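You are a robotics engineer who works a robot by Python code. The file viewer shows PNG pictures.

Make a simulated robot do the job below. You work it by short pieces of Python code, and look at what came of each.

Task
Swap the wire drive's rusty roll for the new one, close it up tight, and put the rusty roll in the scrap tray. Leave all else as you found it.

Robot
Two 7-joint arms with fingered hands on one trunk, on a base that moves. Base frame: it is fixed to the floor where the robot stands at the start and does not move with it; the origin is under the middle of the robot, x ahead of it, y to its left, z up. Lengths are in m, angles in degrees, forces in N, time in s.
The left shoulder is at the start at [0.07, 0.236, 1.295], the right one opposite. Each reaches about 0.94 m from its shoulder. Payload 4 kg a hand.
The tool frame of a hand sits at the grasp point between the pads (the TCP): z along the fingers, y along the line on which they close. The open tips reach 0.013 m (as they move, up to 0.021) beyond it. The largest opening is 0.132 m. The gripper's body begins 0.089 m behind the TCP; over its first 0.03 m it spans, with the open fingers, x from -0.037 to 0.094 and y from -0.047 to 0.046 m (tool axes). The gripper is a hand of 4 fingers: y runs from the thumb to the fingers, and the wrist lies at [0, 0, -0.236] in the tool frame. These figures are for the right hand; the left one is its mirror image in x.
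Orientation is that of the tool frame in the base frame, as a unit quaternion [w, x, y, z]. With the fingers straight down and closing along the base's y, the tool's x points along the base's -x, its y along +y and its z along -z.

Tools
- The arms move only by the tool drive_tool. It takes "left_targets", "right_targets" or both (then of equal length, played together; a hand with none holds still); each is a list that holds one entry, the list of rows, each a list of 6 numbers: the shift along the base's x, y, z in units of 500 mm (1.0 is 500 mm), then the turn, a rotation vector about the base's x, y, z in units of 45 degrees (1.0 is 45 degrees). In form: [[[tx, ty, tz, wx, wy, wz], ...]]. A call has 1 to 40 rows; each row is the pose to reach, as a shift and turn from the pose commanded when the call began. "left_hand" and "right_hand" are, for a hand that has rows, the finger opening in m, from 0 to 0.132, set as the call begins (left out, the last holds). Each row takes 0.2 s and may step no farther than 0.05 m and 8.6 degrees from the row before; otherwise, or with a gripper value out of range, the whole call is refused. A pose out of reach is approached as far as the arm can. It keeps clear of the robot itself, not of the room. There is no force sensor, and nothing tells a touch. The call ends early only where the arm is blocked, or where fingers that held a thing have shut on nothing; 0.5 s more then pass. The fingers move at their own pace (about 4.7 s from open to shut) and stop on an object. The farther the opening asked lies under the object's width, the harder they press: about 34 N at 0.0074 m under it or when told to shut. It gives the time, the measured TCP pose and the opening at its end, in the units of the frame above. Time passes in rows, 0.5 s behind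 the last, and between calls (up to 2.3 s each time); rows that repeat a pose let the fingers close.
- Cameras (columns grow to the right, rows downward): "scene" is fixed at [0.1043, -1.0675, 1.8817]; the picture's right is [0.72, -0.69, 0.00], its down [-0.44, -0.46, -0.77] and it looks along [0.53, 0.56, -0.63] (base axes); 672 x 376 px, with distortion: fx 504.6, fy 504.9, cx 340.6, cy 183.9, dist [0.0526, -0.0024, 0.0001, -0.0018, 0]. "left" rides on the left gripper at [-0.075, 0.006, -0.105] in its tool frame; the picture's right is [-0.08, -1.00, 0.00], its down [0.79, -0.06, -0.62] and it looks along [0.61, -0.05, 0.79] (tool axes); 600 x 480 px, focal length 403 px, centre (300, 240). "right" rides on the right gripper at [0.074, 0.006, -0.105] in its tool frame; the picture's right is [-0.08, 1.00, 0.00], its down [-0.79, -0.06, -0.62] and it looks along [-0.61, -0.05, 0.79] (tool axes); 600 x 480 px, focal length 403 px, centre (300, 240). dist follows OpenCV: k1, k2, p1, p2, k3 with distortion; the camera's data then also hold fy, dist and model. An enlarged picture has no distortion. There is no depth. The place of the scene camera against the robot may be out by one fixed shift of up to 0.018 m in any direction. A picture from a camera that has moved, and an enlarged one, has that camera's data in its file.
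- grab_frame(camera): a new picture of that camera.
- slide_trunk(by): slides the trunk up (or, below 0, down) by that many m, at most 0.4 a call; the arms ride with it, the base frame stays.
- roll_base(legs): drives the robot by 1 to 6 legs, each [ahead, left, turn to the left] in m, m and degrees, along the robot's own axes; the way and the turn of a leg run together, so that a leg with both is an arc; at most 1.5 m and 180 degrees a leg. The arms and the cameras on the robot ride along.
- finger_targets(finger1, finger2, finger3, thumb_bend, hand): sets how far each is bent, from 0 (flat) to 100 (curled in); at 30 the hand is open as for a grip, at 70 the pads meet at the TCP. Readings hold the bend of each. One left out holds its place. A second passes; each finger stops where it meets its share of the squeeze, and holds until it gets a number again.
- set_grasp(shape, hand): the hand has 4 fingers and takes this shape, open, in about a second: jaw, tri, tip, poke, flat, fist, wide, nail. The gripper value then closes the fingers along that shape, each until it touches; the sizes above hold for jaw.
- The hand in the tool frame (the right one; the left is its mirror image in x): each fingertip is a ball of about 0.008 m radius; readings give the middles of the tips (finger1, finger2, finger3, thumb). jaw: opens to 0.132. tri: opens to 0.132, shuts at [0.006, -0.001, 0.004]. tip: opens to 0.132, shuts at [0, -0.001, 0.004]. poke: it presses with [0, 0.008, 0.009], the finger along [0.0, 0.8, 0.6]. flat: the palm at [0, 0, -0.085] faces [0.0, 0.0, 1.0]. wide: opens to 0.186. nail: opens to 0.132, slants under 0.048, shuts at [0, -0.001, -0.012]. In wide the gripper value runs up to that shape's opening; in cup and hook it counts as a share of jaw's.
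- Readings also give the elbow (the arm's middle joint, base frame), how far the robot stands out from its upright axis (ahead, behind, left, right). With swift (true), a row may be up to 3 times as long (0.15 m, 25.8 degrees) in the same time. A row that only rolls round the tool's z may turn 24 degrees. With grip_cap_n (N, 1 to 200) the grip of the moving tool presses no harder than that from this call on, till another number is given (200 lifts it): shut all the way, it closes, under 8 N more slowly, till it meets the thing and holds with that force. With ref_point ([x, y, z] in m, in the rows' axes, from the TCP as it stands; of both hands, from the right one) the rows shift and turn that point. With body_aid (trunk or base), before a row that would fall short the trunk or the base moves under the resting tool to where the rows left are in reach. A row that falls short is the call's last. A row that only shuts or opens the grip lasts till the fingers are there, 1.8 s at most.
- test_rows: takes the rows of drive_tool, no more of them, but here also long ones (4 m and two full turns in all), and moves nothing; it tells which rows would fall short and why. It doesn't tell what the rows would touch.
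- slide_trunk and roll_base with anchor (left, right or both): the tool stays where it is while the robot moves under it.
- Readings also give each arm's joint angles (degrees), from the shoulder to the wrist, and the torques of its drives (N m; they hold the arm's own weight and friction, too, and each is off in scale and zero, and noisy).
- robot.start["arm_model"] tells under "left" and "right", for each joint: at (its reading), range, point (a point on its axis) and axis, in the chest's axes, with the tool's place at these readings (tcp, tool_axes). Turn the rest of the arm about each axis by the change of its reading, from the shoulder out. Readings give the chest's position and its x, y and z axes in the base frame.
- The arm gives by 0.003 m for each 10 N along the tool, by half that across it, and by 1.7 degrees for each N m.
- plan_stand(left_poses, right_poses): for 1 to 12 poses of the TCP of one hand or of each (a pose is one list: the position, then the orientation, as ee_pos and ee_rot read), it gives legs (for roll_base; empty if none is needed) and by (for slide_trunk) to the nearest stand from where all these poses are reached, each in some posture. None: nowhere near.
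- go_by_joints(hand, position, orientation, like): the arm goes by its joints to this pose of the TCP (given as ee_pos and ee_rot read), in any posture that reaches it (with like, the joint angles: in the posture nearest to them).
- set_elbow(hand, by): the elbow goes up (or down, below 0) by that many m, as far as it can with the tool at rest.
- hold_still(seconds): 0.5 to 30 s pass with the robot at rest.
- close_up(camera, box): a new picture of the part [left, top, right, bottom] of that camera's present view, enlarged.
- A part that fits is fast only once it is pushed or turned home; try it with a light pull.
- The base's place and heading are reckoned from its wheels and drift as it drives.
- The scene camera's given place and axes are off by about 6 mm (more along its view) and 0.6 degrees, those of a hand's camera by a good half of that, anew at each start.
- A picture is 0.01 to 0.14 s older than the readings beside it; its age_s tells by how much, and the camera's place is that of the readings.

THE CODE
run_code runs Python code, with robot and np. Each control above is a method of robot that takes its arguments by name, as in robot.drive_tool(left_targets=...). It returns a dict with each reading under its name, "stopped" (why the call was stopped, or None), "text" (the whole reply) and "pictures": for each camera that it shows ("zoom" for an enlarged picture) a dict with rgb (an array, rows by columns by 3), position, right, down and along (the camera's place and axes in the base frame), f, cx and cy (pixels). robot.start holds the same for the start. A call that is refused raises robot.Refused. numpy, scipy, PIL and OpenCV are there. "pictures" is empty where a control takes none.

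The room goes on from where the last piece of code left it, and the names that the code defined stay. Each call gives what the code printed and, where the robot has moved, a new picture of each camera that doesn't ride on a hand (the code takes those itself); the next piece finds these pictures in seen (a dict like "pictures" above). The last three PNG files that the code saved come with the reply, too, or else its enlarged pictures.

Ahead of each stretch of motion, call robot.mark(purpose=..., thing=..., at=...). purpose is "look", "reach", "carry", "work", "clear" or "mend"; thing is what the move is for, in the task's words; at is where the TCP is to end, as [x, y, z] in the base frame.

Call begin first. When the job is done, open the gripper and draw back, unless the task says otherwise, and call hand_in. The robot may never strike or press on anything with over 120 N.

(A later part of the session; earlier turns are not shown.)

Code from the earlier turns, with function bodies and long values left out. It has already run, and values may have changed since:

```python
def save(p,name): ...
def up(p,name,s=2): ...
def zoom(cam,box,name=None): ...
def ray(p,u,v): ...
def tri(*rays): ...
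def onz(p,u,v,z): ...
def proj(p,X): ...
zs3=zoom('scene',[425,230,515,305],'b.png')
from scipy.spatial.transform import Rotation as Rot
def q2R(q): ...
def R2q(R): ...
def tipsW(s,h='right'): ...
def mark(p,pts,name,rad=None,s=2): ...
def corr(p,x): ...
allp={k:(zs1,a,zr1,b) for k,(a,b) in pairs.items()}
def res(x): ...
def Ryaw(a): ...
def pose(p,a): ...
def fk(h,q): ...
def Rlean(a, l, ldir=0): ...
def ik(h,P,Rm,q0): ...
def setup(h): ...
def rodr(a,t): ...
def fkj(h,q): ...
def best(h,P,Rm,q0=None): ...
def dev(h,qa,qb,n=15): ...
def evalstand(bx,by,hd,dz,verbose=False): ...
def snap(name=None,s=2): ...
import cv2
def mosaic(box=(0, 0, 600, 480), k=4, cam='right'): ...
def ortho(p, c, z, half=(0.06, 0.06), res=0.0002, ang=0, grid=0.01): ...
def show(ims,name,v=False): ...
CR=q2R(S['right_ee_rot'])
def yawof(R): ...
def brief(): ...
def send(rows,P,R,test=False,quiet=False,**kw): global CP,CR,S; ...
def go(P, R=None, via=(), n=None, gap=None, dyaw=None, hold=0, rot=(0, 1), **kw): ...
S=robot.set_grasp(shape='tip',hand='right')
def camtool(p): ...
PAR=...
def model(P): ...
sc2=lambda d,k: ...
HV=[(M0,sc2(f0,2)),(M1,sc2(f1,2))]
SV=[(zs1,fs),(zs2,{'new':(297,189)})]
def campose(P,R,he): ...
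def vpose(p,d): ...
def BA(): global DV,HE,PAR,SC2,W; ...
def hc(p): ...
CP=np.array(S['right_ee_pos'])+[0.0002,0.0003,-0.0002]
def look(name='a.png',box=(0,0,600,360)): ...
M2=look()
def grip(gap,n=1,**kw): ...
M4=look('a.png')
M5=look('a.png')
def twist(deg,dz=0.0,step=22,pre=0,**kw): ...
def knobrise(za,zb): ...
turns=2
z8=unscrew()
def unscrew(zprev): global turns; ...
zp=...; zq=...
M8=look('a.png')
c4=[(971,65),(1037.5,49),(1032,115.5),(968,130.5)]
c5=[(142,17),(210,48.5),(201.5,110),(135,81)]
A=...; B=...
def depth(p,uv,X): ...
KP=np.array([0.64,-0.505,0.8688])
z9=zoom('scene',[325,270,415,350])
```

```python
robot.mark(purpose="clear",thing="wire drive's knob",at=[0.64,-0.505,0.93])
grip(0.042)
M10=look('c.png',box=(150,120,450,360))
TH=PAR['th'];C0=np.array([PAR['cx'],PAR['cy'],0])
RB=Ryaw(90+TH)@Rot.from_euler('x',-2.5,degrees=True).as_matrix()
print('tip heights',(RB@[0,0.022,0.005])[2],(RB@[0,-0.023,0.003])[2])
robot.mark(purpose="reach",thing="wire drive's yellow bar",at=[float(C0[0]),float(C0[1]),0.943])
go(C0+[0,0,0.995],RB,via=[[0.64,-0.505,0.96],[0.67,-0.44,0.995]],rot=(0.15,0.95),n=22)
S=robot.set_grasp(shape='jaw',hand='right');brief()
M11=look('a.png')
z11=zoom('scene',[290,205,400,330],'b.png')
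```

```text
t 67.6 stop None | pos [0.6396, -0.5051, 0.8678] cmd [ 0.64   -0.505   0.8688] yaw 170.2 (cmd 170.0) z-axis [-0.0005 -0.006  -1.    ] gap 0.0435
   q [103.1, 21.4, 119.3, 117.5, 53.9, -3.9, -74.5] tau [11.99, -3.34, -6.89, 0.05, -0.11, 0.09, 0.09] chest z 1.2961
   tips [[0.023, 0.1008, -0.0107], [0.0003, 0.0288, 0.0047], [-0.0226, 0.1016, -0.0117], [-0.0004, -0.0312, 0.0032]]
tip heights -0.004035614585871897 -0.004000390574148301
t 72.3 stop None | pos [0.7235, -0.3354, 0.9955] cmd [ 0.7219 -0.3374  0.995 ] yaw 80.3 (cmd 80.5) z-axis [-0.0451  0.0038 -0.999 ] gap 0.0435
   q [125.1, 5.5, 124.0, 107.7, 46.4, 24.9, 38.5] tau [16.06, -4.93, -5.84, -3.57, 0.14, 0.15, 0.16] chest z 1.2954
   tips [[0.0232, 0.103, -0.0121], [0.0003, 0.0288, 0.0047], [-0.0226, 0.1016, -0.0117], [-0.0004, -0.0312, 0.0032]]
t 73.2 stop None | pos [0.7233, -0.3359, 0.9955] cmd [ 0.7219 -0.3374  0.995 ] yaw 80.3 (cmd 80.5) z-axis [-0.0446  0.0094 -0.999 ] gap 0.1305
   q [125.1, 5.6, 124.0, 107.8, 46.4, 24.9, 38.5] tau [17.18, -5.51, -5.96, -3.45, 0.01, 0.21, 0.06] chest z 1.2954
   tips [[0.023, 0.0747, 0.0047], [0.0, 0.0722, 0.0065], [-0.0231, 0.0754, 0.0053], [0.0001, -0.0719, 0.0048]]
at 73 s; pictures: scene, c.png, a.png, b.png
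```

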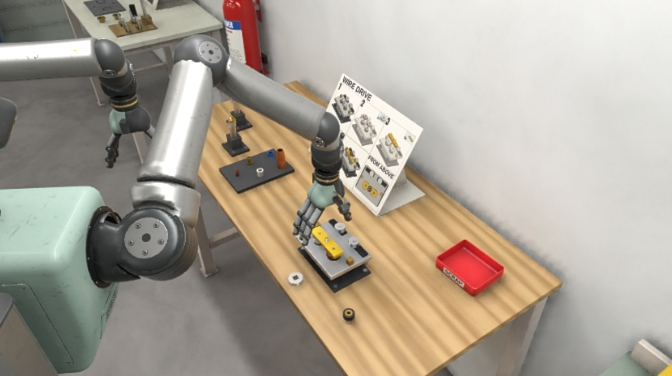

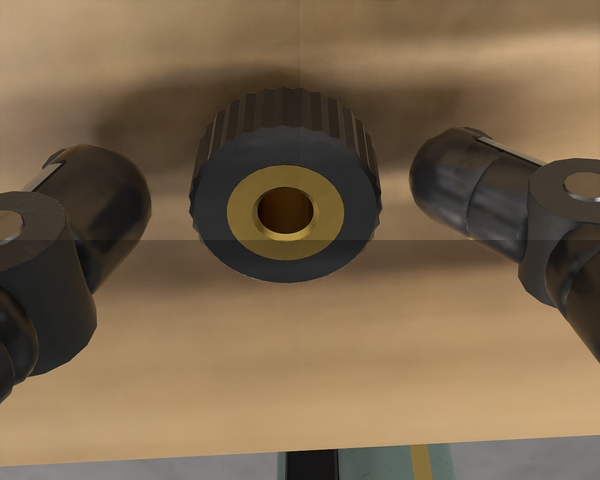

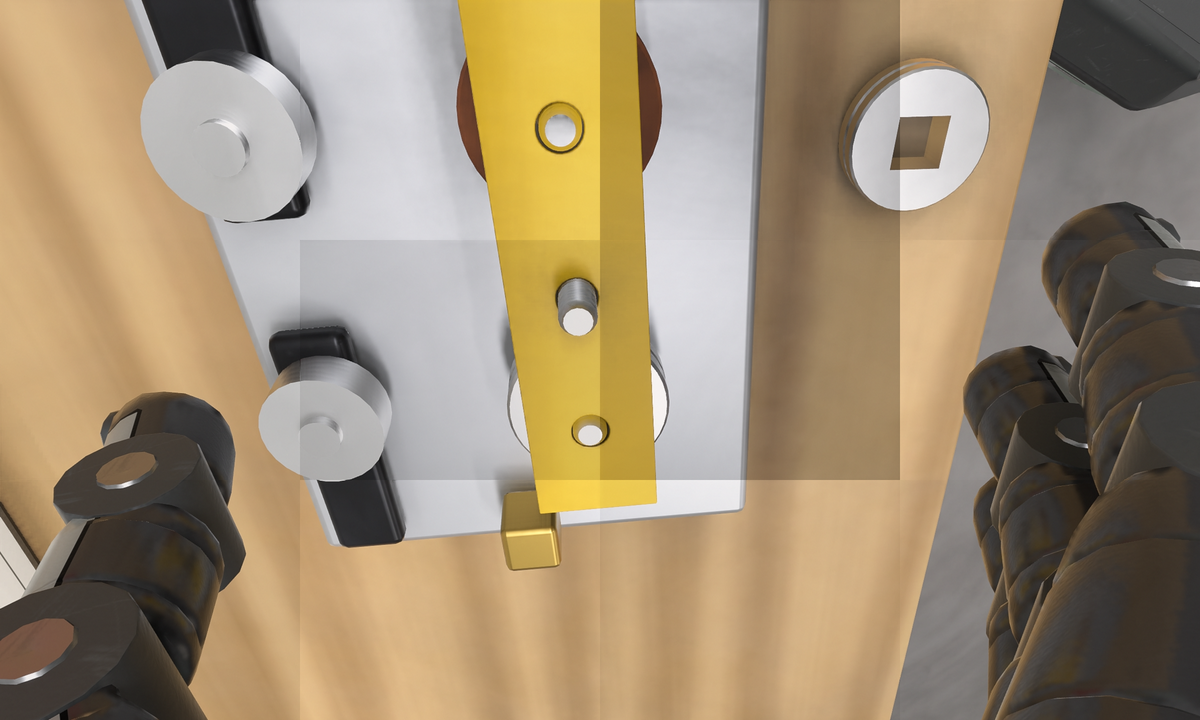

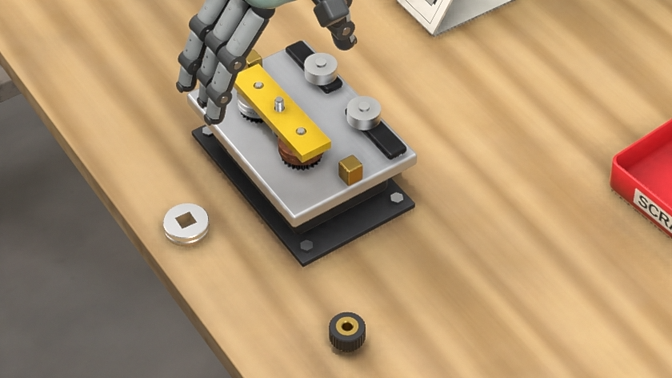

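```python
HV.append((M11,sc2({'pinL':(590,435),'pinR':(560.5,130),'stud':(578,321.5),'idR':(221,151),'idL':(319,436),'barLn':(657,502),'barLf':(540,513),'new':(920.5,143)},2)))
SV.append((z11,{'stud':(279,100.5)}))
BA()
# roll top height from its visible arcs
for z_ in (0.930,0.932):
    print(z_,[round(1000*np.linalg.norm((onz(hc(M2),2*u,2*v,z_)-W['pinL'])[:2]),1) for u,v in [(640,215),(660,172),(700,141),(745,132)]])
OFF=vpose(M11,DV[-1])[0]-CP;print('off',OFF)
go(C0+[0,0,0.9435]-OFF*0.5,gap=0.044,n=16)
M12=look('a.png')
z12=zoom('scene',[295,205,365,268]);mark(corr(z12,SC2),tipsW(S),'b.png',0.008)
```

```text
cx=0.7219(0.3) cy=-0.3369(0.3) th=-9.5475(246.0) zk=0.9633(0.7) zp=0.9426(0.7) a=0.0339(0.1) zb=0.9411(0.7) w=0.0148(0.1) l=0.0577(0.2) zi=0.9337(0.8) ix=0.0659(0.3) iy=0.0338(0.1) zbr=0.9306(0.8) bx=0.0195(0.2) by=0.0796(0.3) nx=0.6224(0.5) ny=-0.3214(0.5) zn=0.8619(0.9) zst=0.9518(0.8)
HE [-0.0011  0.002   0.0014  0.0027  0.0007 -0.0031] [0.0005 0.0004 0.0007 0.0016 0.0028 0.0034]
SC [0.0028 0.0162 0.012  0.0121 0.0022 0.0015] od [ 0.0036  0.0089 -0.0004 -0.001   0.0023  0.0079] chi2 126.29119555259152 158
[[-0.1931  0.0067 -0.0206  0.2967  0.4159 -0.8968]
 [ 0.3416  1.075   0.8035  0.8381  0.103   3.2403]
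 [ 0.2001 -0.0041  0.7582 -2.0956 -2.0682 -0.2502]
 [ 0.3024  0.7482 -0.5033  1.2329 -0.4884  0.2451]
 [ 0.5184 -0.1732  0.2872  0.2915  1.2989 -1.6958]
 [-0.611  -0.4073 -0.6629  0.6503 -0.6283 -0.6984]
 [-0.5667 -1.2741 -0.5394 -0.7031  0.6078  0.0718]]
{0: {}, 1: {'brL': 2.9}, 2: {'idR': 2.8}, 3: {}, 4: {}, 5: {}, 6: {}}
0.93 [np.float64(18.8), np.float64(19.4), np.float64(19.3), np.float64(18.6)]
0.932 [np.float64(19.1), np.float64(19.9), np.float64(19.9), np.float64(19.1)]
off [ 0.0008  0.0002 -0.    ]
t 76.9 stop None | pos [0.7217, -0.3365, 0.9429] cmd [ 0.7215 -0.3375  0.9435] yaw 80.3 (cmd 80.5) z-axis [-0.0446  0.0094 -0.999 ] gap 0.0439
   q [119.4, 8.4, 128.3, 105.8, 43.8, 19.5, 38.6] tau [16.44, -4.79, -5.9, -1.92, 0.11, 0.08, 0.08] chest z 1.2951
   tips [[0.0228, 0.0297, 0.0048], [0.0004, 0.0297, 0.0054], [-0.0234, 0.0297, 0.0049], [0.0, -0.0313, 0.0047]]
at 77 s; pictures: scene, a.png, b.png
```

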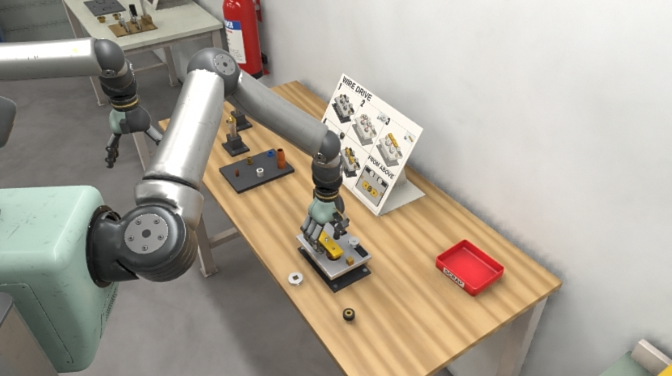

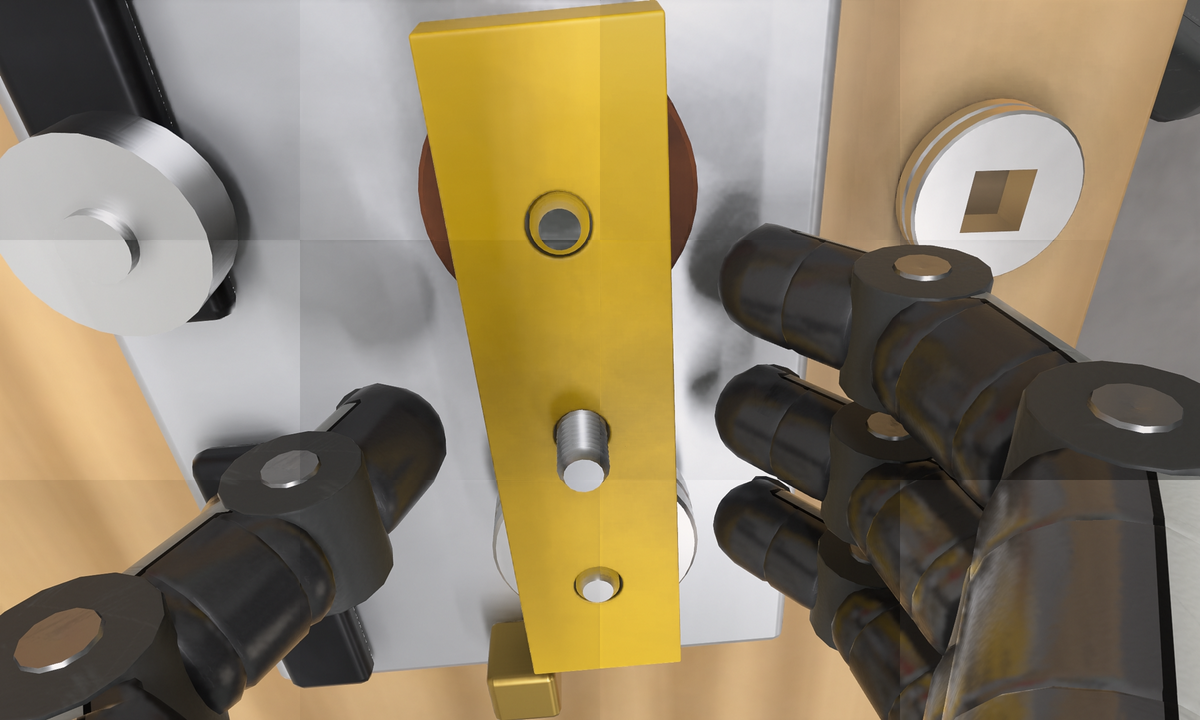

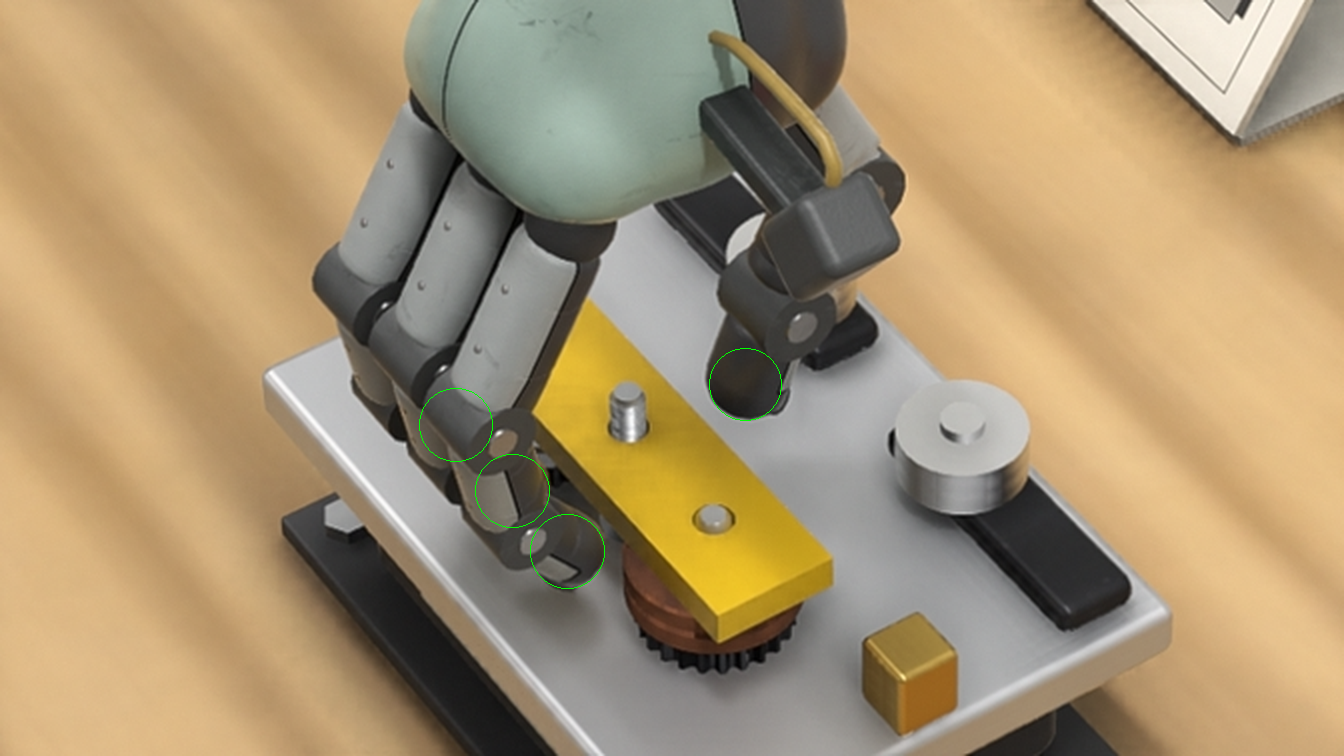

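```python
HV.append((M12,sc2({'pinL':(598,590),'pinR':(560,230),'stud':(583.5,475.5),'idR':(99,248),'barLn':(680,661),'barLf':(534,673),'barRn':(665,12),'barRf':(410,37),'new':(999,201.5)},2)))
BP0=CP.copy()
grip(0.020,grip_cap_n=18,n=2)
M13=look('c.png')
robot.mark(purpose="carry",thing="wire drive's yellow bar",at=[0.755,-0.56,0.862])
go(CP+[0,0,0.028],n=7)
M14=look('a.png')
z14=zoom('scene',[295,195,365,258]);mark(corr(z14,SC2),tipsW(S),'b.png',0.008)
```

```text
t 78.2 stop None | pos [0.721, -0.3353, 0.9433] cmd [ 0.7215 -0.3375  0.9435] yaw 80.3 (cmd 80.5) z-axis [-0.0446  0.0094 -0.999 ] gap 0.0269
   q [119.3, 8.4, 128.3, 105.9, 43.8, 19.4, 38.5] tau [17.81, -4.98, -5.92, -2.62, 0.03, 0.17, 0.15] chest z 1.2951
   tips [[0.0236, 0.0198, 0.0045], [-0.0002, 0.0206, 0.0048], [-0.0232, 0.0206, 0.0051], [0.0001, -0.0218, 0.0031]]
t 79.9 stop None | pos [0.7218, -0.3369, 0.9715] cmd [ 0.7215 -0.3375  0.9715] yaw 80.3 (cmd 80.5) z-axis [-0.0446  0.0094 -0.999 ] gap 0.0269
   q [122.5, 6.9, 126.1, 107.2, 45.0, 22.2, 38.3] tau [16.62, -5.51, -5.97, -3.1, 0.16, 0.27, 0.06] chest z 1.2951
   tips [[0.0236, 0.0198, 0.0045], [-0.0002, 0.0206, 0.0048], [-0.0232, 0.0206, 0.0051], [0.0001, -0.0218, 0.0031]]
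at 80 s; pictures: scene, c.png, a.png, b.png
```

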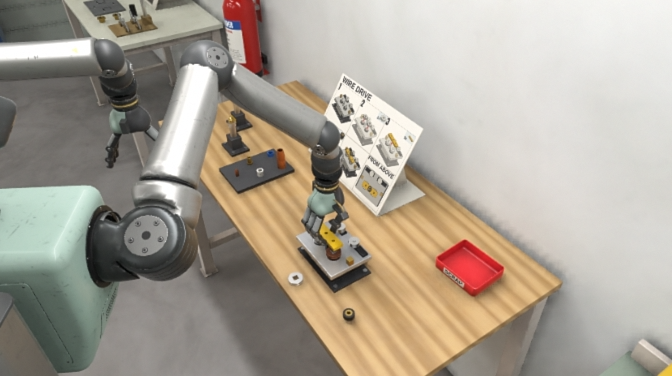

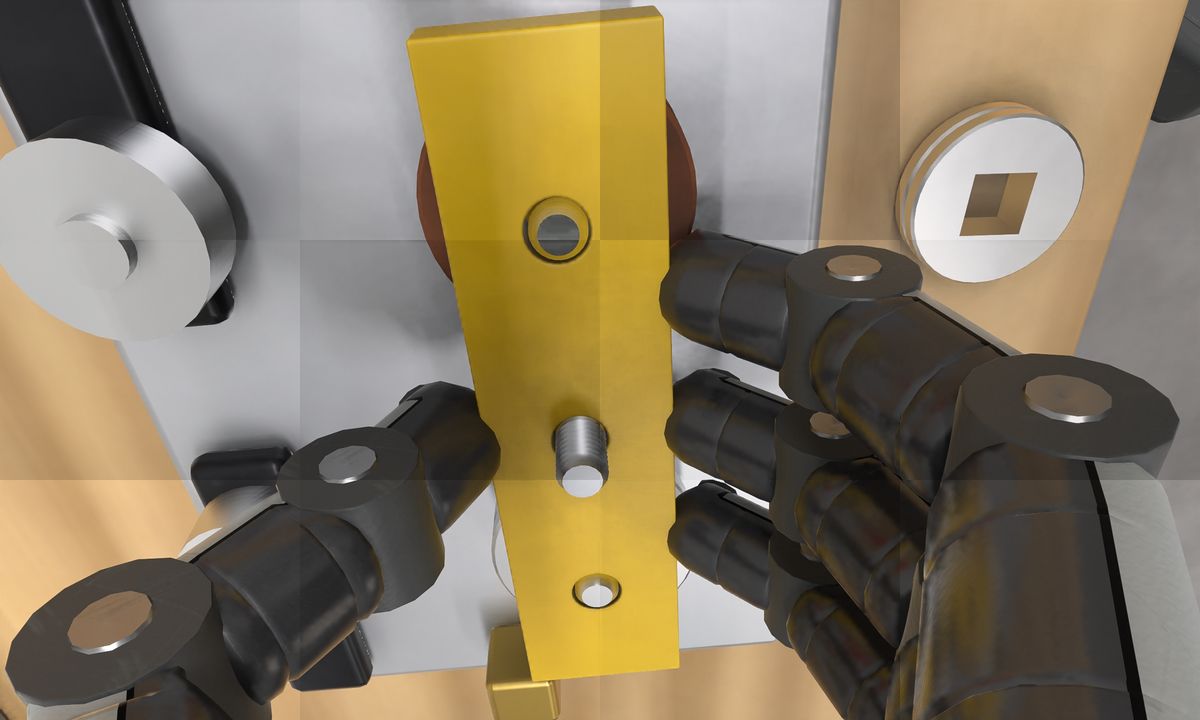

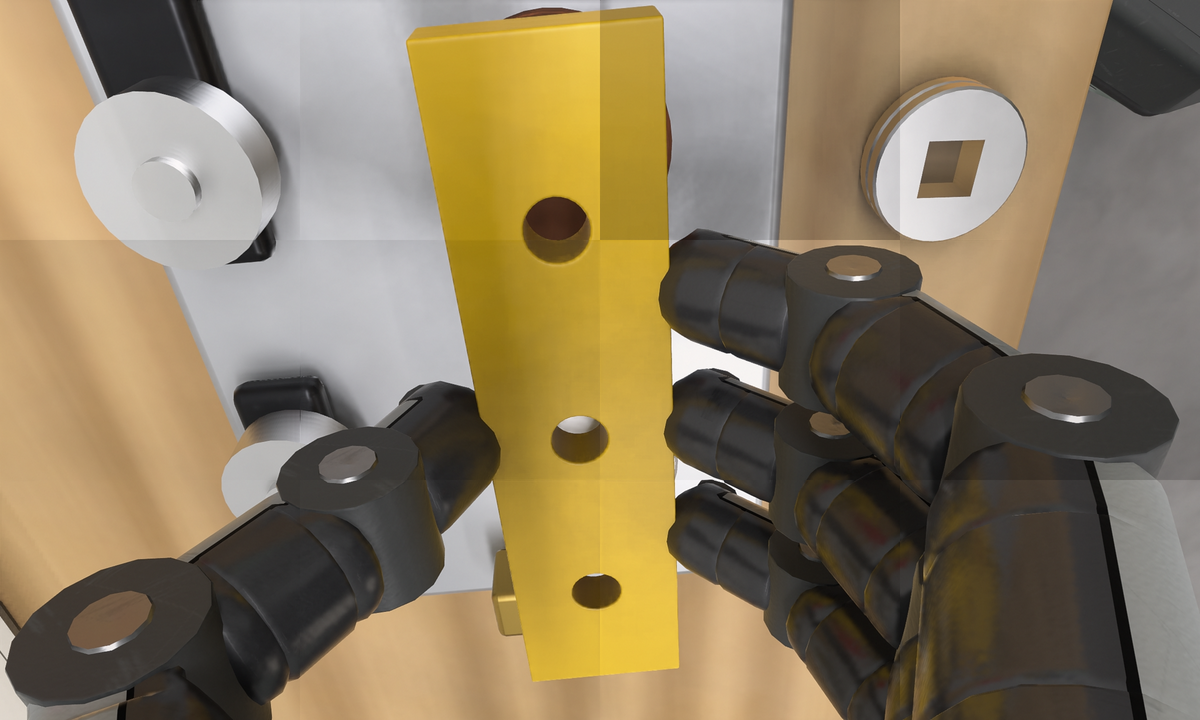

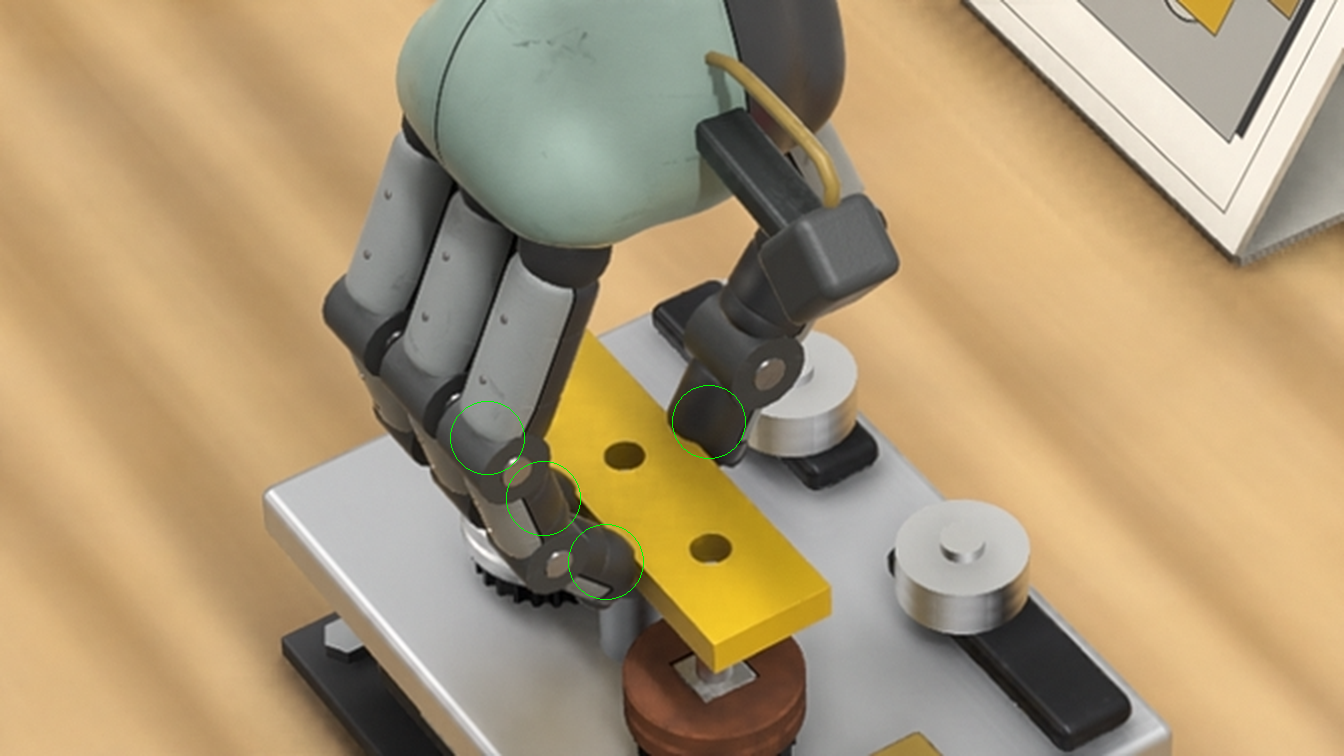

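```python
BT=np.array([0.755,-0.555,0.8615])
go(BT,via=[CP+[0,-0.03,0.008],[BT[0],BT[1],0.97]],n=24)
M15=look('c.png')
robot.mark(purpose="clear",thing="wire drive's yellow bar",at=[0.755,-0.555,0.95])
grip(0.044)
M16=look('a.png')
z16=zoom('scene',[360,260,450,340]);mark(corr(z16,SC2),tipsW(S),'b.png',0.008)
```

```text
t 85.1 stop None | pos [0.7569, -0.5543, 0.8648] cmd [ 0.755  -0.555   0.8615] yaw 80.5 (cmd 80.5) z-axis [-0.0395  0.0033 -0.9992] gap 0.0272
   q [109.3, 38.9, 123.4, 89.1, 45.2, 17.5, 20.1] tau [9.7, -4.27, -3.98, -2.11, -0.05, 0.23, 0.06] chest z 1.2947
   tips [[0.0223, 0.02, 0.0054], [-0.0002, 0.0206, 0.0048], [-0.0232, 0.0206, 0.0051], [0.0001, -0.0218, 0.0031]]
t 86.5 stop None | pos [0.7544, -0.5545, 0.8648] cmd [ 0.755  -0.555   0.8615] yaw 80.3 (cmd 80.5) z-axis [-0.0392  0.0062 -0.9992] gap 0.0463
   q [109.3, 38.9, 123.3, 89.3, 45.2, 17.4, 20.0] tau [10.87, -6.05, -4.98, -2.44, -0.38, -0.49, 0.11] chest z 1.2946
   tips [[0.0229, 0.0296, 0.0056], [-0.0001, 0.0296, 0.0055], [-0.0227, 0.0301, 0.0046], [0.0001, -0.032, 0.0029]]
at 87 s; pictures: scene, c.png, a.png, b.png
```

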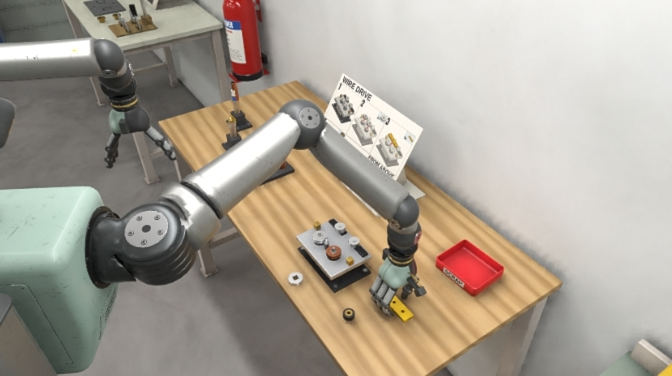

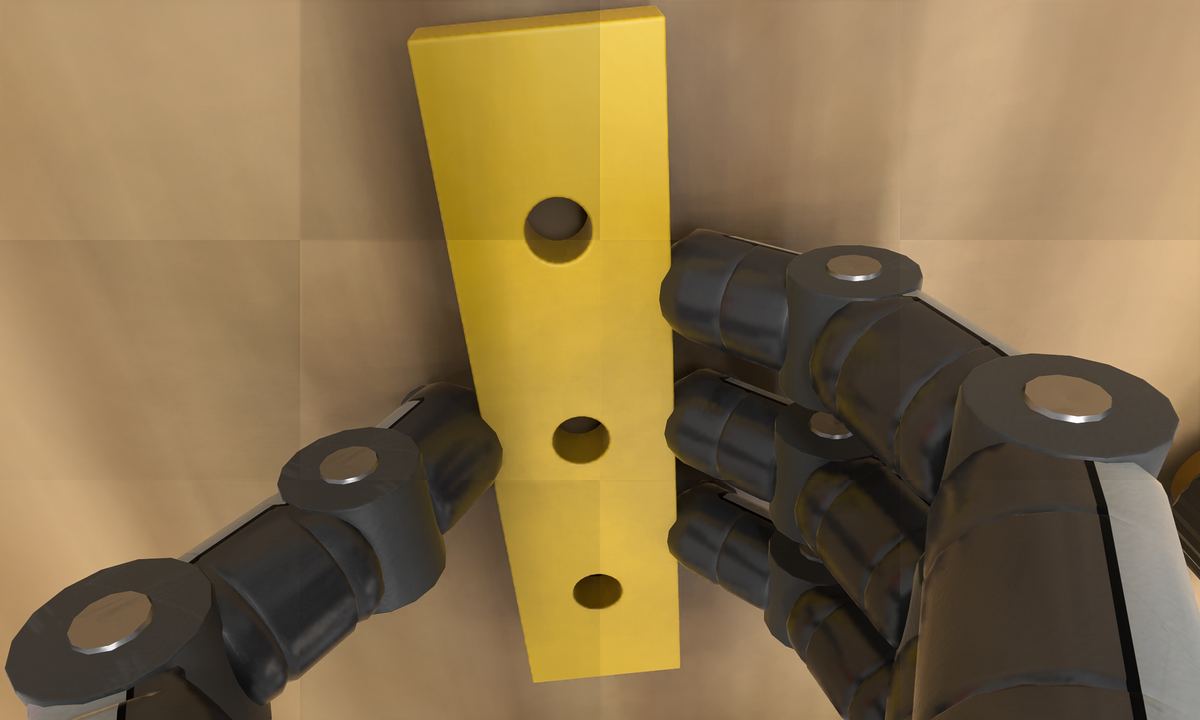

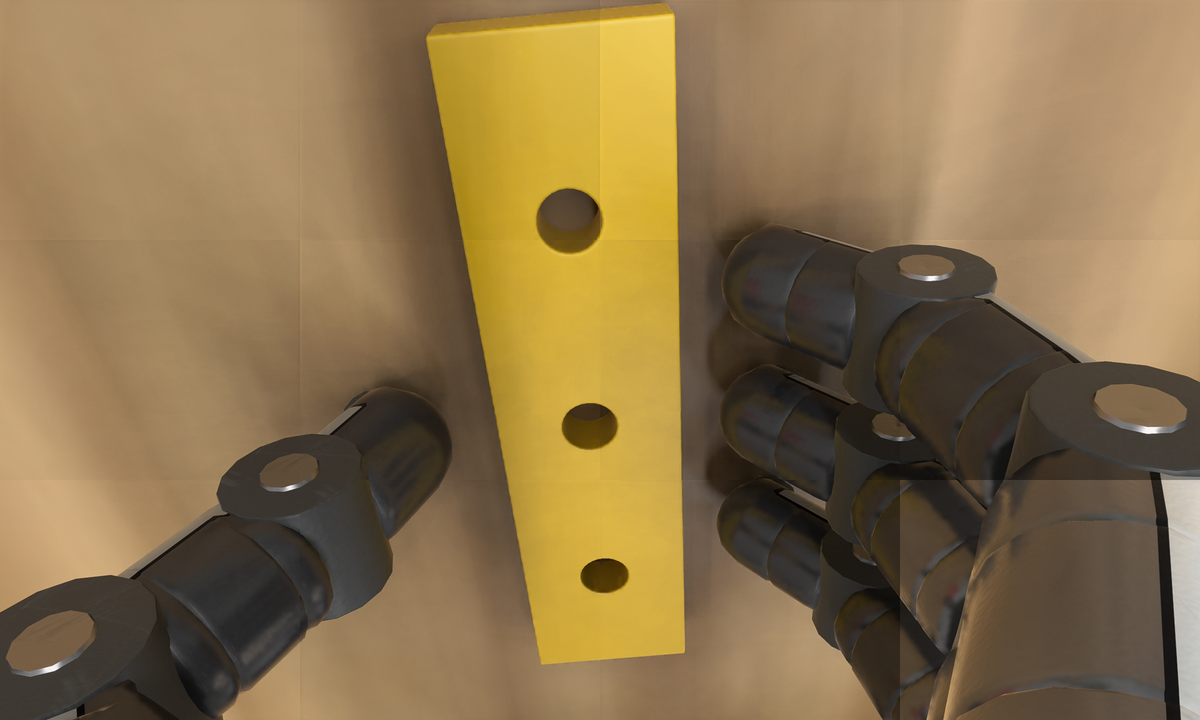

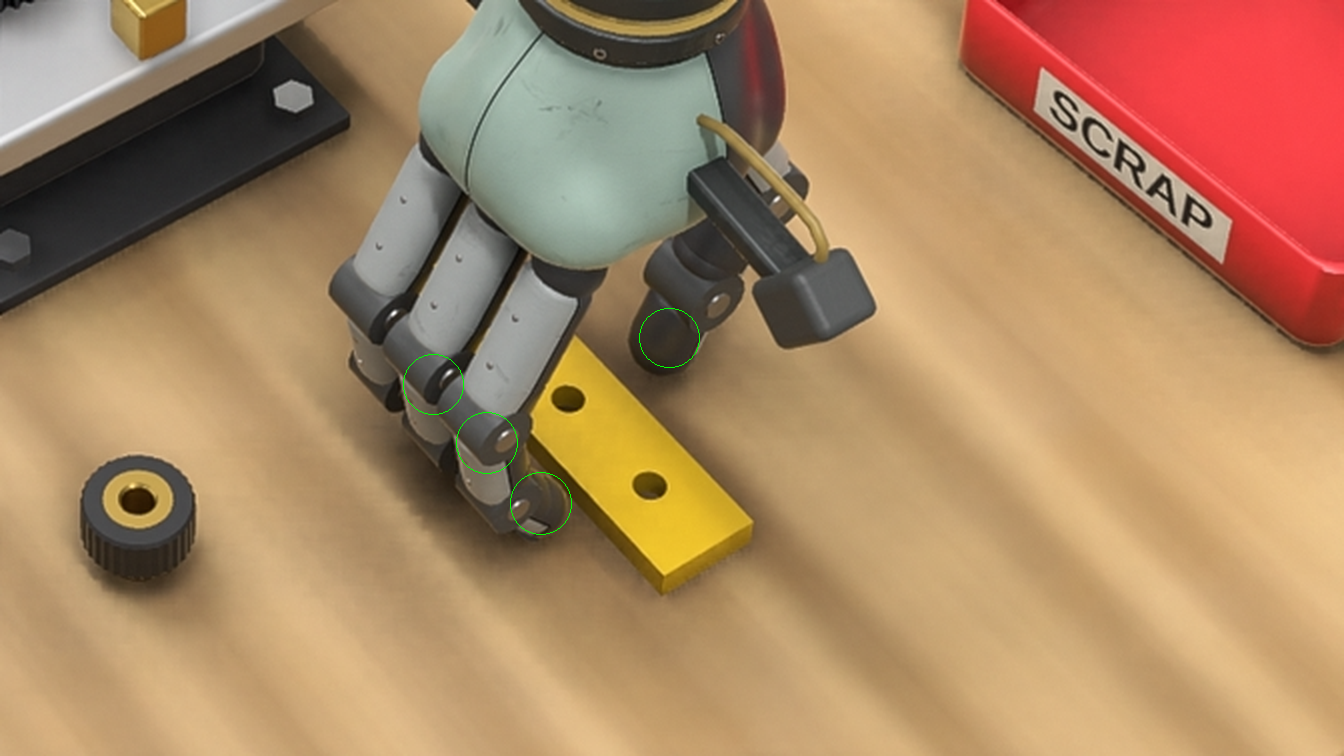

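```python
BA()
SH=W['pinR']*[1,1,0]
robot.mark(purpose="reach",thing="rusty roll",at=[float(SH[0]),float(SH[1]),0.932])
go(SH+[0,0,0.972],via=[[BT[0],BT[1],0.955],[0.735,-0.47,0.98]],gap=0.056,n=17)
M17=look('a.png')
z17=zoom('scene',[295,205,365,268],'b.png')
```

```text
cx=0.7218(0.2) cy=-0.3370(0.2) th=-9.5511(244.8) zk=0.9633(0.7) zp=0.9426(0.7) a=0.0339(0.1) zb=0.9410(0.7) w=0.0148(0.1) l=0.0577(0.2) zi=0.9335(0.7) ix=0.0659(0.3) iy=0.0338(0.1) zbr=0.9305(0.8) bx=0.0195(0.2) by=0.0797(0.3) nx=0.6222(0.4) ny=-0.3215(0.5) zn=0.8618(0.9) zst=0.9520(0.7)
HE [-0.0011  0.0019  0.0013  0.0032  0.0006 -0.0032] [0.0004 0.0004 0.0007 0.0015 0.0027 0.0034]
SC [0.0026 0.016  0.0131 0.0118 0.0026 0.0014] od [ 0.0034  0.0088 -0.0002 -0.001   0.0022  0.008 ] chi2 133.10365354347243 176
[[-0.2707  0.0804 -0.0188  0.5216  0.6326 -0.9325]
 [ 0.3213  1.0846  0.7671  0.8717  0.1322  3.2134]
 [ 0.1382  0.0049  0.67   -2.063  -2.03   -0.1962]
 [ 0.1126  0.7427 -0.597   1.3786 -0.2263  0.1746]
 [ 0.4923 -0.2093  0.1841  0.1743  1.3745 -1.6022]
 [-0.6317 -0.4468 -0.7617  0.5424 -0.5438 -0.5817]
 [-0.7588 -1.2571 -0.6012 -0.776   0.9392 -0.1294]
 [ 0.5891 -0.028   0.4334 -0.3473 -0.7482  0.0717]]
{0: {}, 1: {'brL': 2.9}, 2: {'idR': 2.6}, 3: {}, 4: {}, 5: {}, 6: {}, 7: {}}
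t 90.2 stop None | pos [0.7172, -0.3692, 0.9722] cmd [ 0.7162 -0.3704  0.972 ] yaw 80.3 (cmd 80.5) z-axis [-0.0464  0.0053 -0.9989] gap 0.0562
   q [123.0, 9.1, 123.3, 109.2, 45.3, 21.4, 33.7] tau [15.25, -4.97, -5.58, -3.42, 0.05, 0.2, 0.1] chest z 1.2934
   tips [[0.0229, 0.0365, 0.0055], [-0.0009, 0.0362, 0.0051], [-0.0227, 0.036, 0.0057], [0.0, -0.0381, 0.0041]]
at 90 s; pictures: scene, a.png, b.png
```

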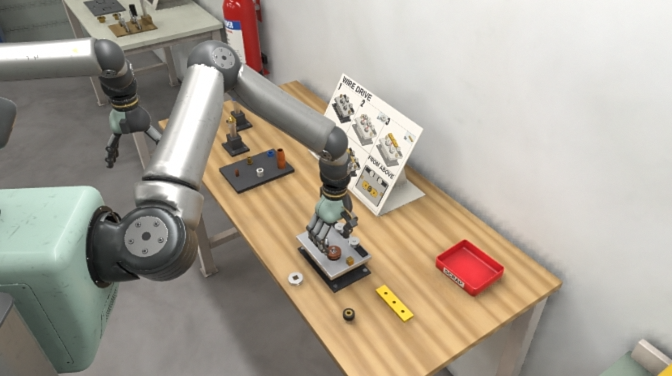

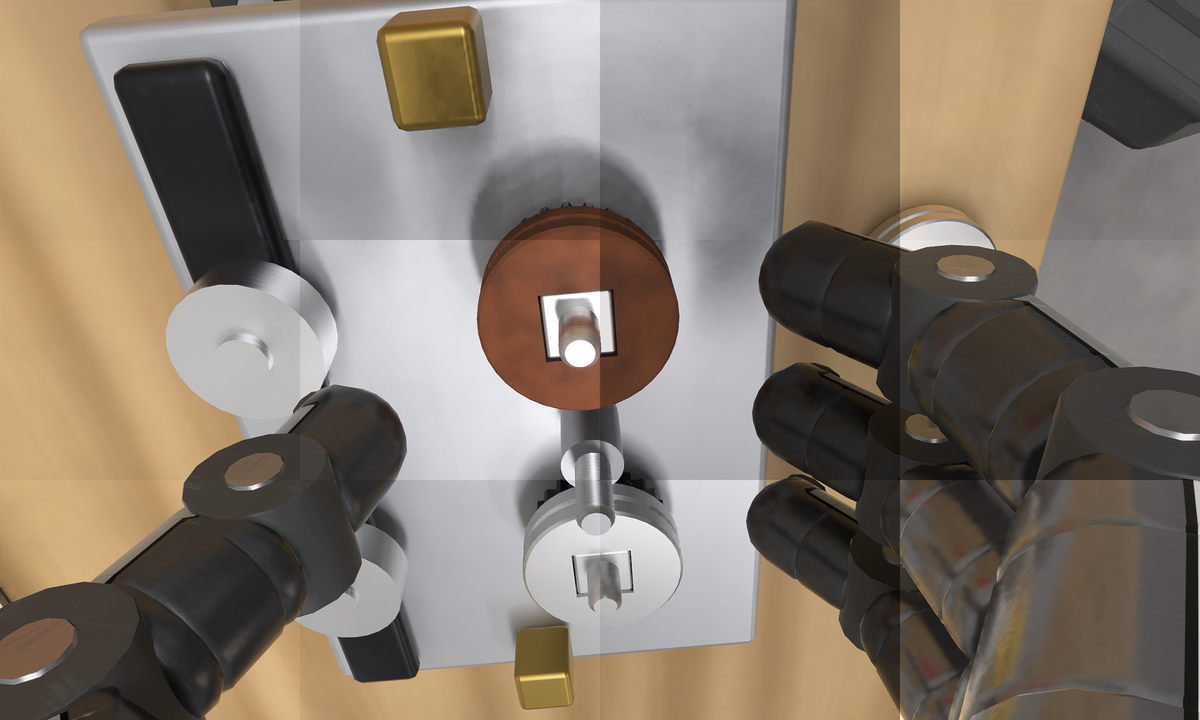

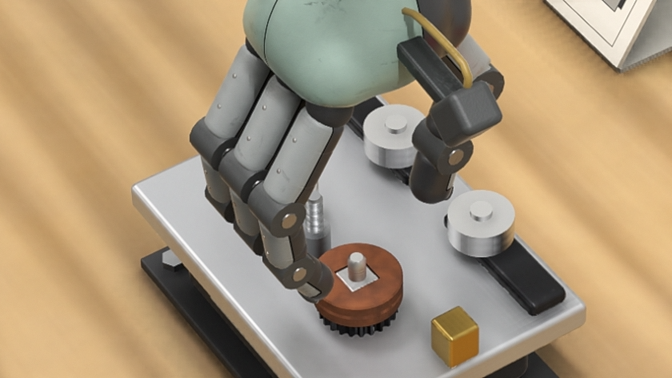

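```python
HV.append((M17,sc2({'pinL':(605,607),'pinR':(580,353),'stud':(596,523),'idR':(242,367),'brR':(432,84),'brL':(546,690)},2)))
BA()
SH=W['pinR']*[1,1,0]
sq=[(538,296),(611.5,289.5),(618,355.5),(547,362)]
zr_=depth(hc(M17),2*np.mean(sq,0),SH);print(zr_,SH)
ZR=zr_[2]
Q=np.array([onz(hc(M17),2*u,2*v,ZR) for u,v in sq]);e=np.roll(Q,-1,0)-Q;print(Q.mean(0),np.linalg.norm(e,axis=1),np.degrees(np.arctan2(e[:,1],e[:,0]))%90)
show([ortho(hc(M17),SH,ZR,(0.03,0.03),0.0001,ang=PAR['th'],grid=0.005),ortho(hc(M17),W['pinL'],ZR,(0.03,0.03),0.0001,ang=PAR['th'],grid=0.005)],'a.png')
```

```text
cx=0.7218(0.2) cy=-0.3368(0.2) th=-9.5045(239.4) zk=0.9634(0.7) zp=0.9428(0.7) a=0.0340(0.1) zb=0.9413(0.7) w=0.0148(0.1) l=0.0577(0.2) zi=0.9340(0.7) ix=0.0659(0.3) iy=0.0338(0.1) zbr=0.9304(0.7) bx=0.0196(0.2) by=0.0796(0.3) nx=0.6223(0.4) ny=-0.3214(0.5) zn=0.8620(0.8) zst=0.9520(0.7)
HE [-0.0008  0.0019  0.0013  0.0017  0.0012 -0.0033] [0.0004 0.0004 0.0007 0.0014 0.0027 0.0033]
SC [0.003  0.0158 0.0119 0.0121 0.0019 0.0023] od [ 0.0035  0.0087 -0.0005 -0.0011  0.0024  0.0083] chi2 159.89700366583773 188
[[-0.2722  0.0689 -0.0607  0.3646  0.6362 -0.8064]
 [ 0.3085  1.1597  0.7429  0.903   0.1603  3.4128]
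 [ 0.2285  0.0293  0.7225 -2.496  -1.9686 -0.2391]
 [ 0.2275  1.019  -0.4989  1.0426 -0.697   0.8602]
 [ 0.4748 -0.1885  0.2858  0.3506  1.3117 -1.8025]
 [-0.6579 -0.4175 -0.6683  0.7053 -0.6064 -0.801 ]
 [-0.6939 -1.0188 -0.5444 -0.7953  0.4026  0.6254]
 [ 0.6701  0.2977  0.5131 -0.7802 -1.4785  0.7285]
 [-0.2937 -0.9781 -0.3106  1.4046  2.0326 -1.9323]]
{0: {}, 1: {'brL': 2.7}, 2: {'idR': 2.8}, 3: {}, 4: {}, 5: {}, 6: {}, 7: {}, 8: {'idR': 3.1}}
[ 0.7159 -0.3702  0.9312] [ 0.7162 -0.3703  0.    ]
[ 0.7159 -0.37    0.9312] [0.0142 0.0144 0.0145 0.0145] [80.211  81.8167 80.4447 80.6162]
at 90 s; pictures: a.png
```

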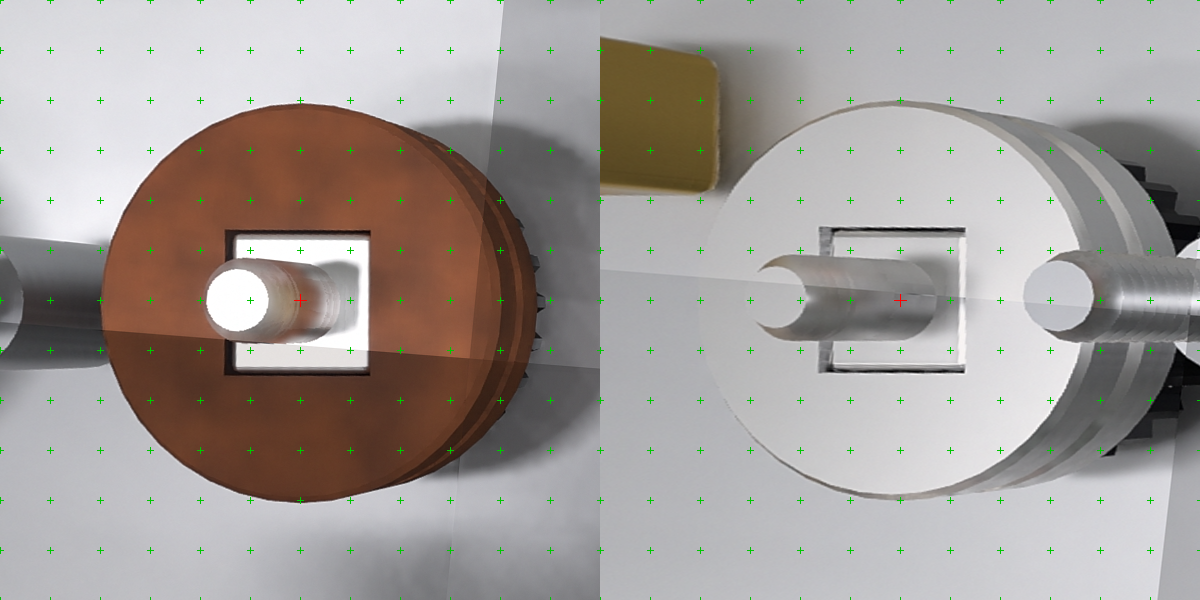

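```python
go(SH+[-0.0003,-0.0002,0.9335],gap=0.050,n=6)
RP0=CP.copy()
M18=look('c.png')
grip(0.013,grip_cap_n=18,n=2)
M19=look('a.png')
z19=zoom('scene',[295,205,365,268],'b.png')
```

```text
t 91.8 stop None | pos [0.717, -0.369, 0.9339] cmd [ 0.7159 -0.3705  0.9335] yaw 80.3 (cmd 80.5) z-axis [-0.0464  0.0053 -0.9989] gap 0.0501
   q [118.4, 11.2, 126.2, 107.4, 44.3, 17.4, 34.2] tau [15.93, -4.52, -5.87, -2.13, -0.08, 0.09, 0.1] chest z 1.2934
   tips [[0.023, 0.0329, 0.0045], [0.0002, 0.0329, 0.0046], [-0.0226, 0.034, 0.0045], [0.0001, -0.0338, 0.0038]]
t 93.3 stop None | pos [0.7189, -0.3704, 0.9333] cmd [ 0.7159 -0.3705  0.9335] yaw 80.5 (cmd 80.5) z-axis [-0.0433  0.0079 -0.999 ] gap 0.0309
   q [118.4, 11.2, 126.2, 107.3, 44.3, 17.4, 34.2] tau [16.19, -5.0, -5.57, -0.88, 0.61, 1.1, 0.01] chest z 1.2945
   tips [[0.0229, 0.0163, 0.0028], [-0.0003, 0.0281, 0.0056], [-0.0229, 0.0155, 0.0033], [-0.0008, -0.0239, 0.0026]]
at 93 s; pictures: scene, c.png, a.png, b.png
```

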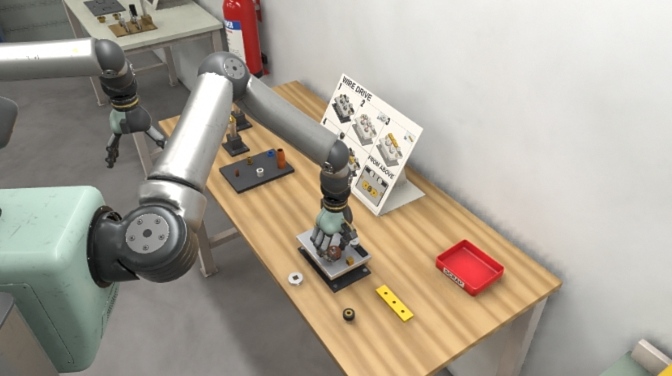

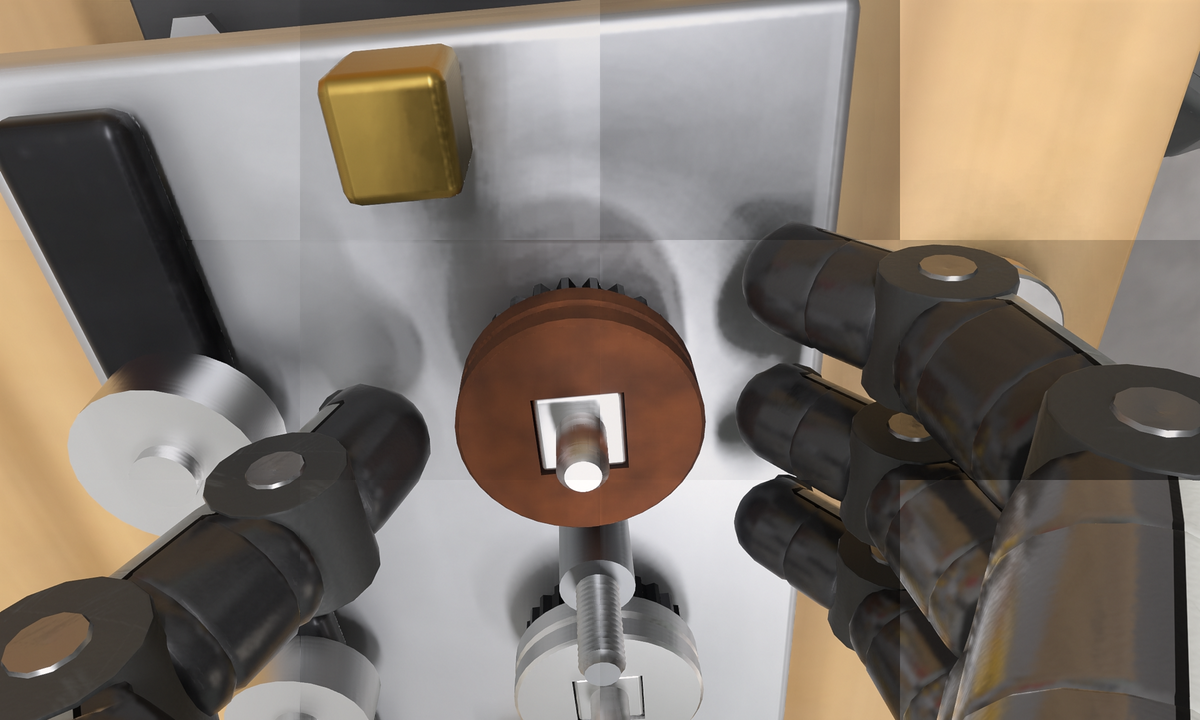

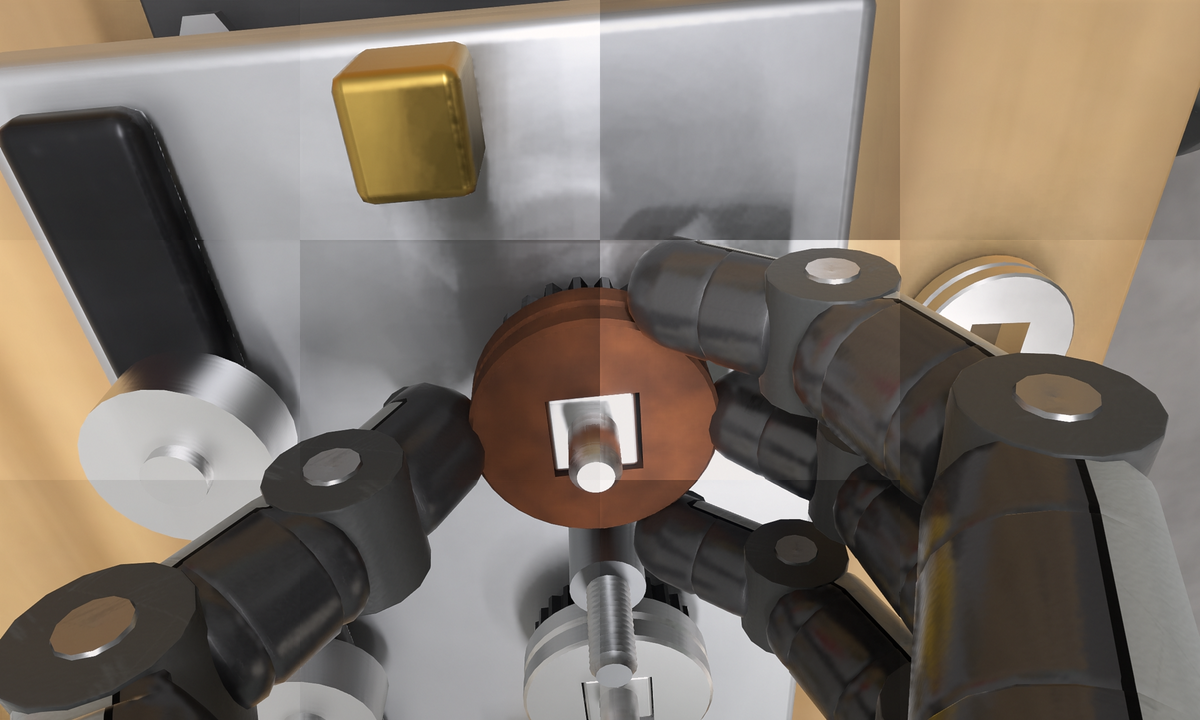

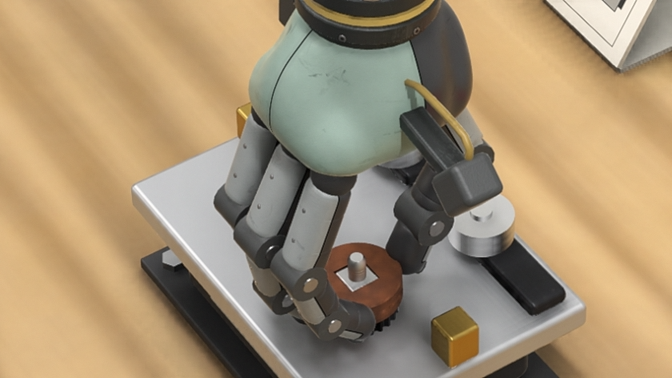

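```python
EX=np.array([np.cos(np.radians(PAR['th'])),np.sin(np.radians(PAR['th'])),0]);EY=np.array([-EX[1],EX[0],0])
robot.mark(purpose="carry",thing="rusty roll",at=[0.965,-0.615,0.87])
def path(ds,**kw):
    ds=np.array(ds,float);send([np.r_[d/0.5,0,0,0] for d in ds],CP+ds[-1],CR,**kw)
path([EX*0.0025+[0,0,h] for h in (0,0.002,0.005,0.009,0.013,0.018,0.025,0.034,0.043,0.048)])
M20=look('a.png')
z20=zoom('scene',[295,195,365,258],'b.png')
for k in ('trayNR','trayFR','trayFL','trayNL'):
    p1,a,p2,b=allp[k];print(k,onz(corr(p1,SC2),*a,0.885))
print(onz(corr(zs3,SC2),356,336,0.851),depth(corr(zs3,SC2),(362,296),onz(corr(zs3,SC2),356,336,0.851)))
```

```text
t 95.8 stop None | pos [0.7179, -0.3688, 0.9811] cmd [ 0.7183 -0.3709  0.9815] yaw 80.3 (cmd 80.5) z-axis [-0.0448  0.0066 -0.999 ] gap 0.0293
   q [123.6, 8.6, 122.1, 109.2, 46.5, 22.3, 33.9] tau [16.51, -5.85, -6.62, -3.24, 0.14, 0.28, 0.15] chest z 1.2949
   tips [[0.0231, 0.0164, 0.0034], [-0.0003, 0.0281, 0.0056], [-0.0229, 0.0155, 0.0033], [-0.0001, -0.0228, 0.0033]]
trayNR [ 0.9146 -0.6788  0.885 ]
trayFR [ 1.0259 -0.6907  0.885 ]
trayFL [ 1.0383 -0.5585  0.885 ]
trayNL [ 0.9285 -0.5467  0.885 ]
[ 0.917  -0.6799  0.851 ] [ 0.9163 -0.6783  0.8816]
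at 96 s; pictures: scene, a.png, b.png
```

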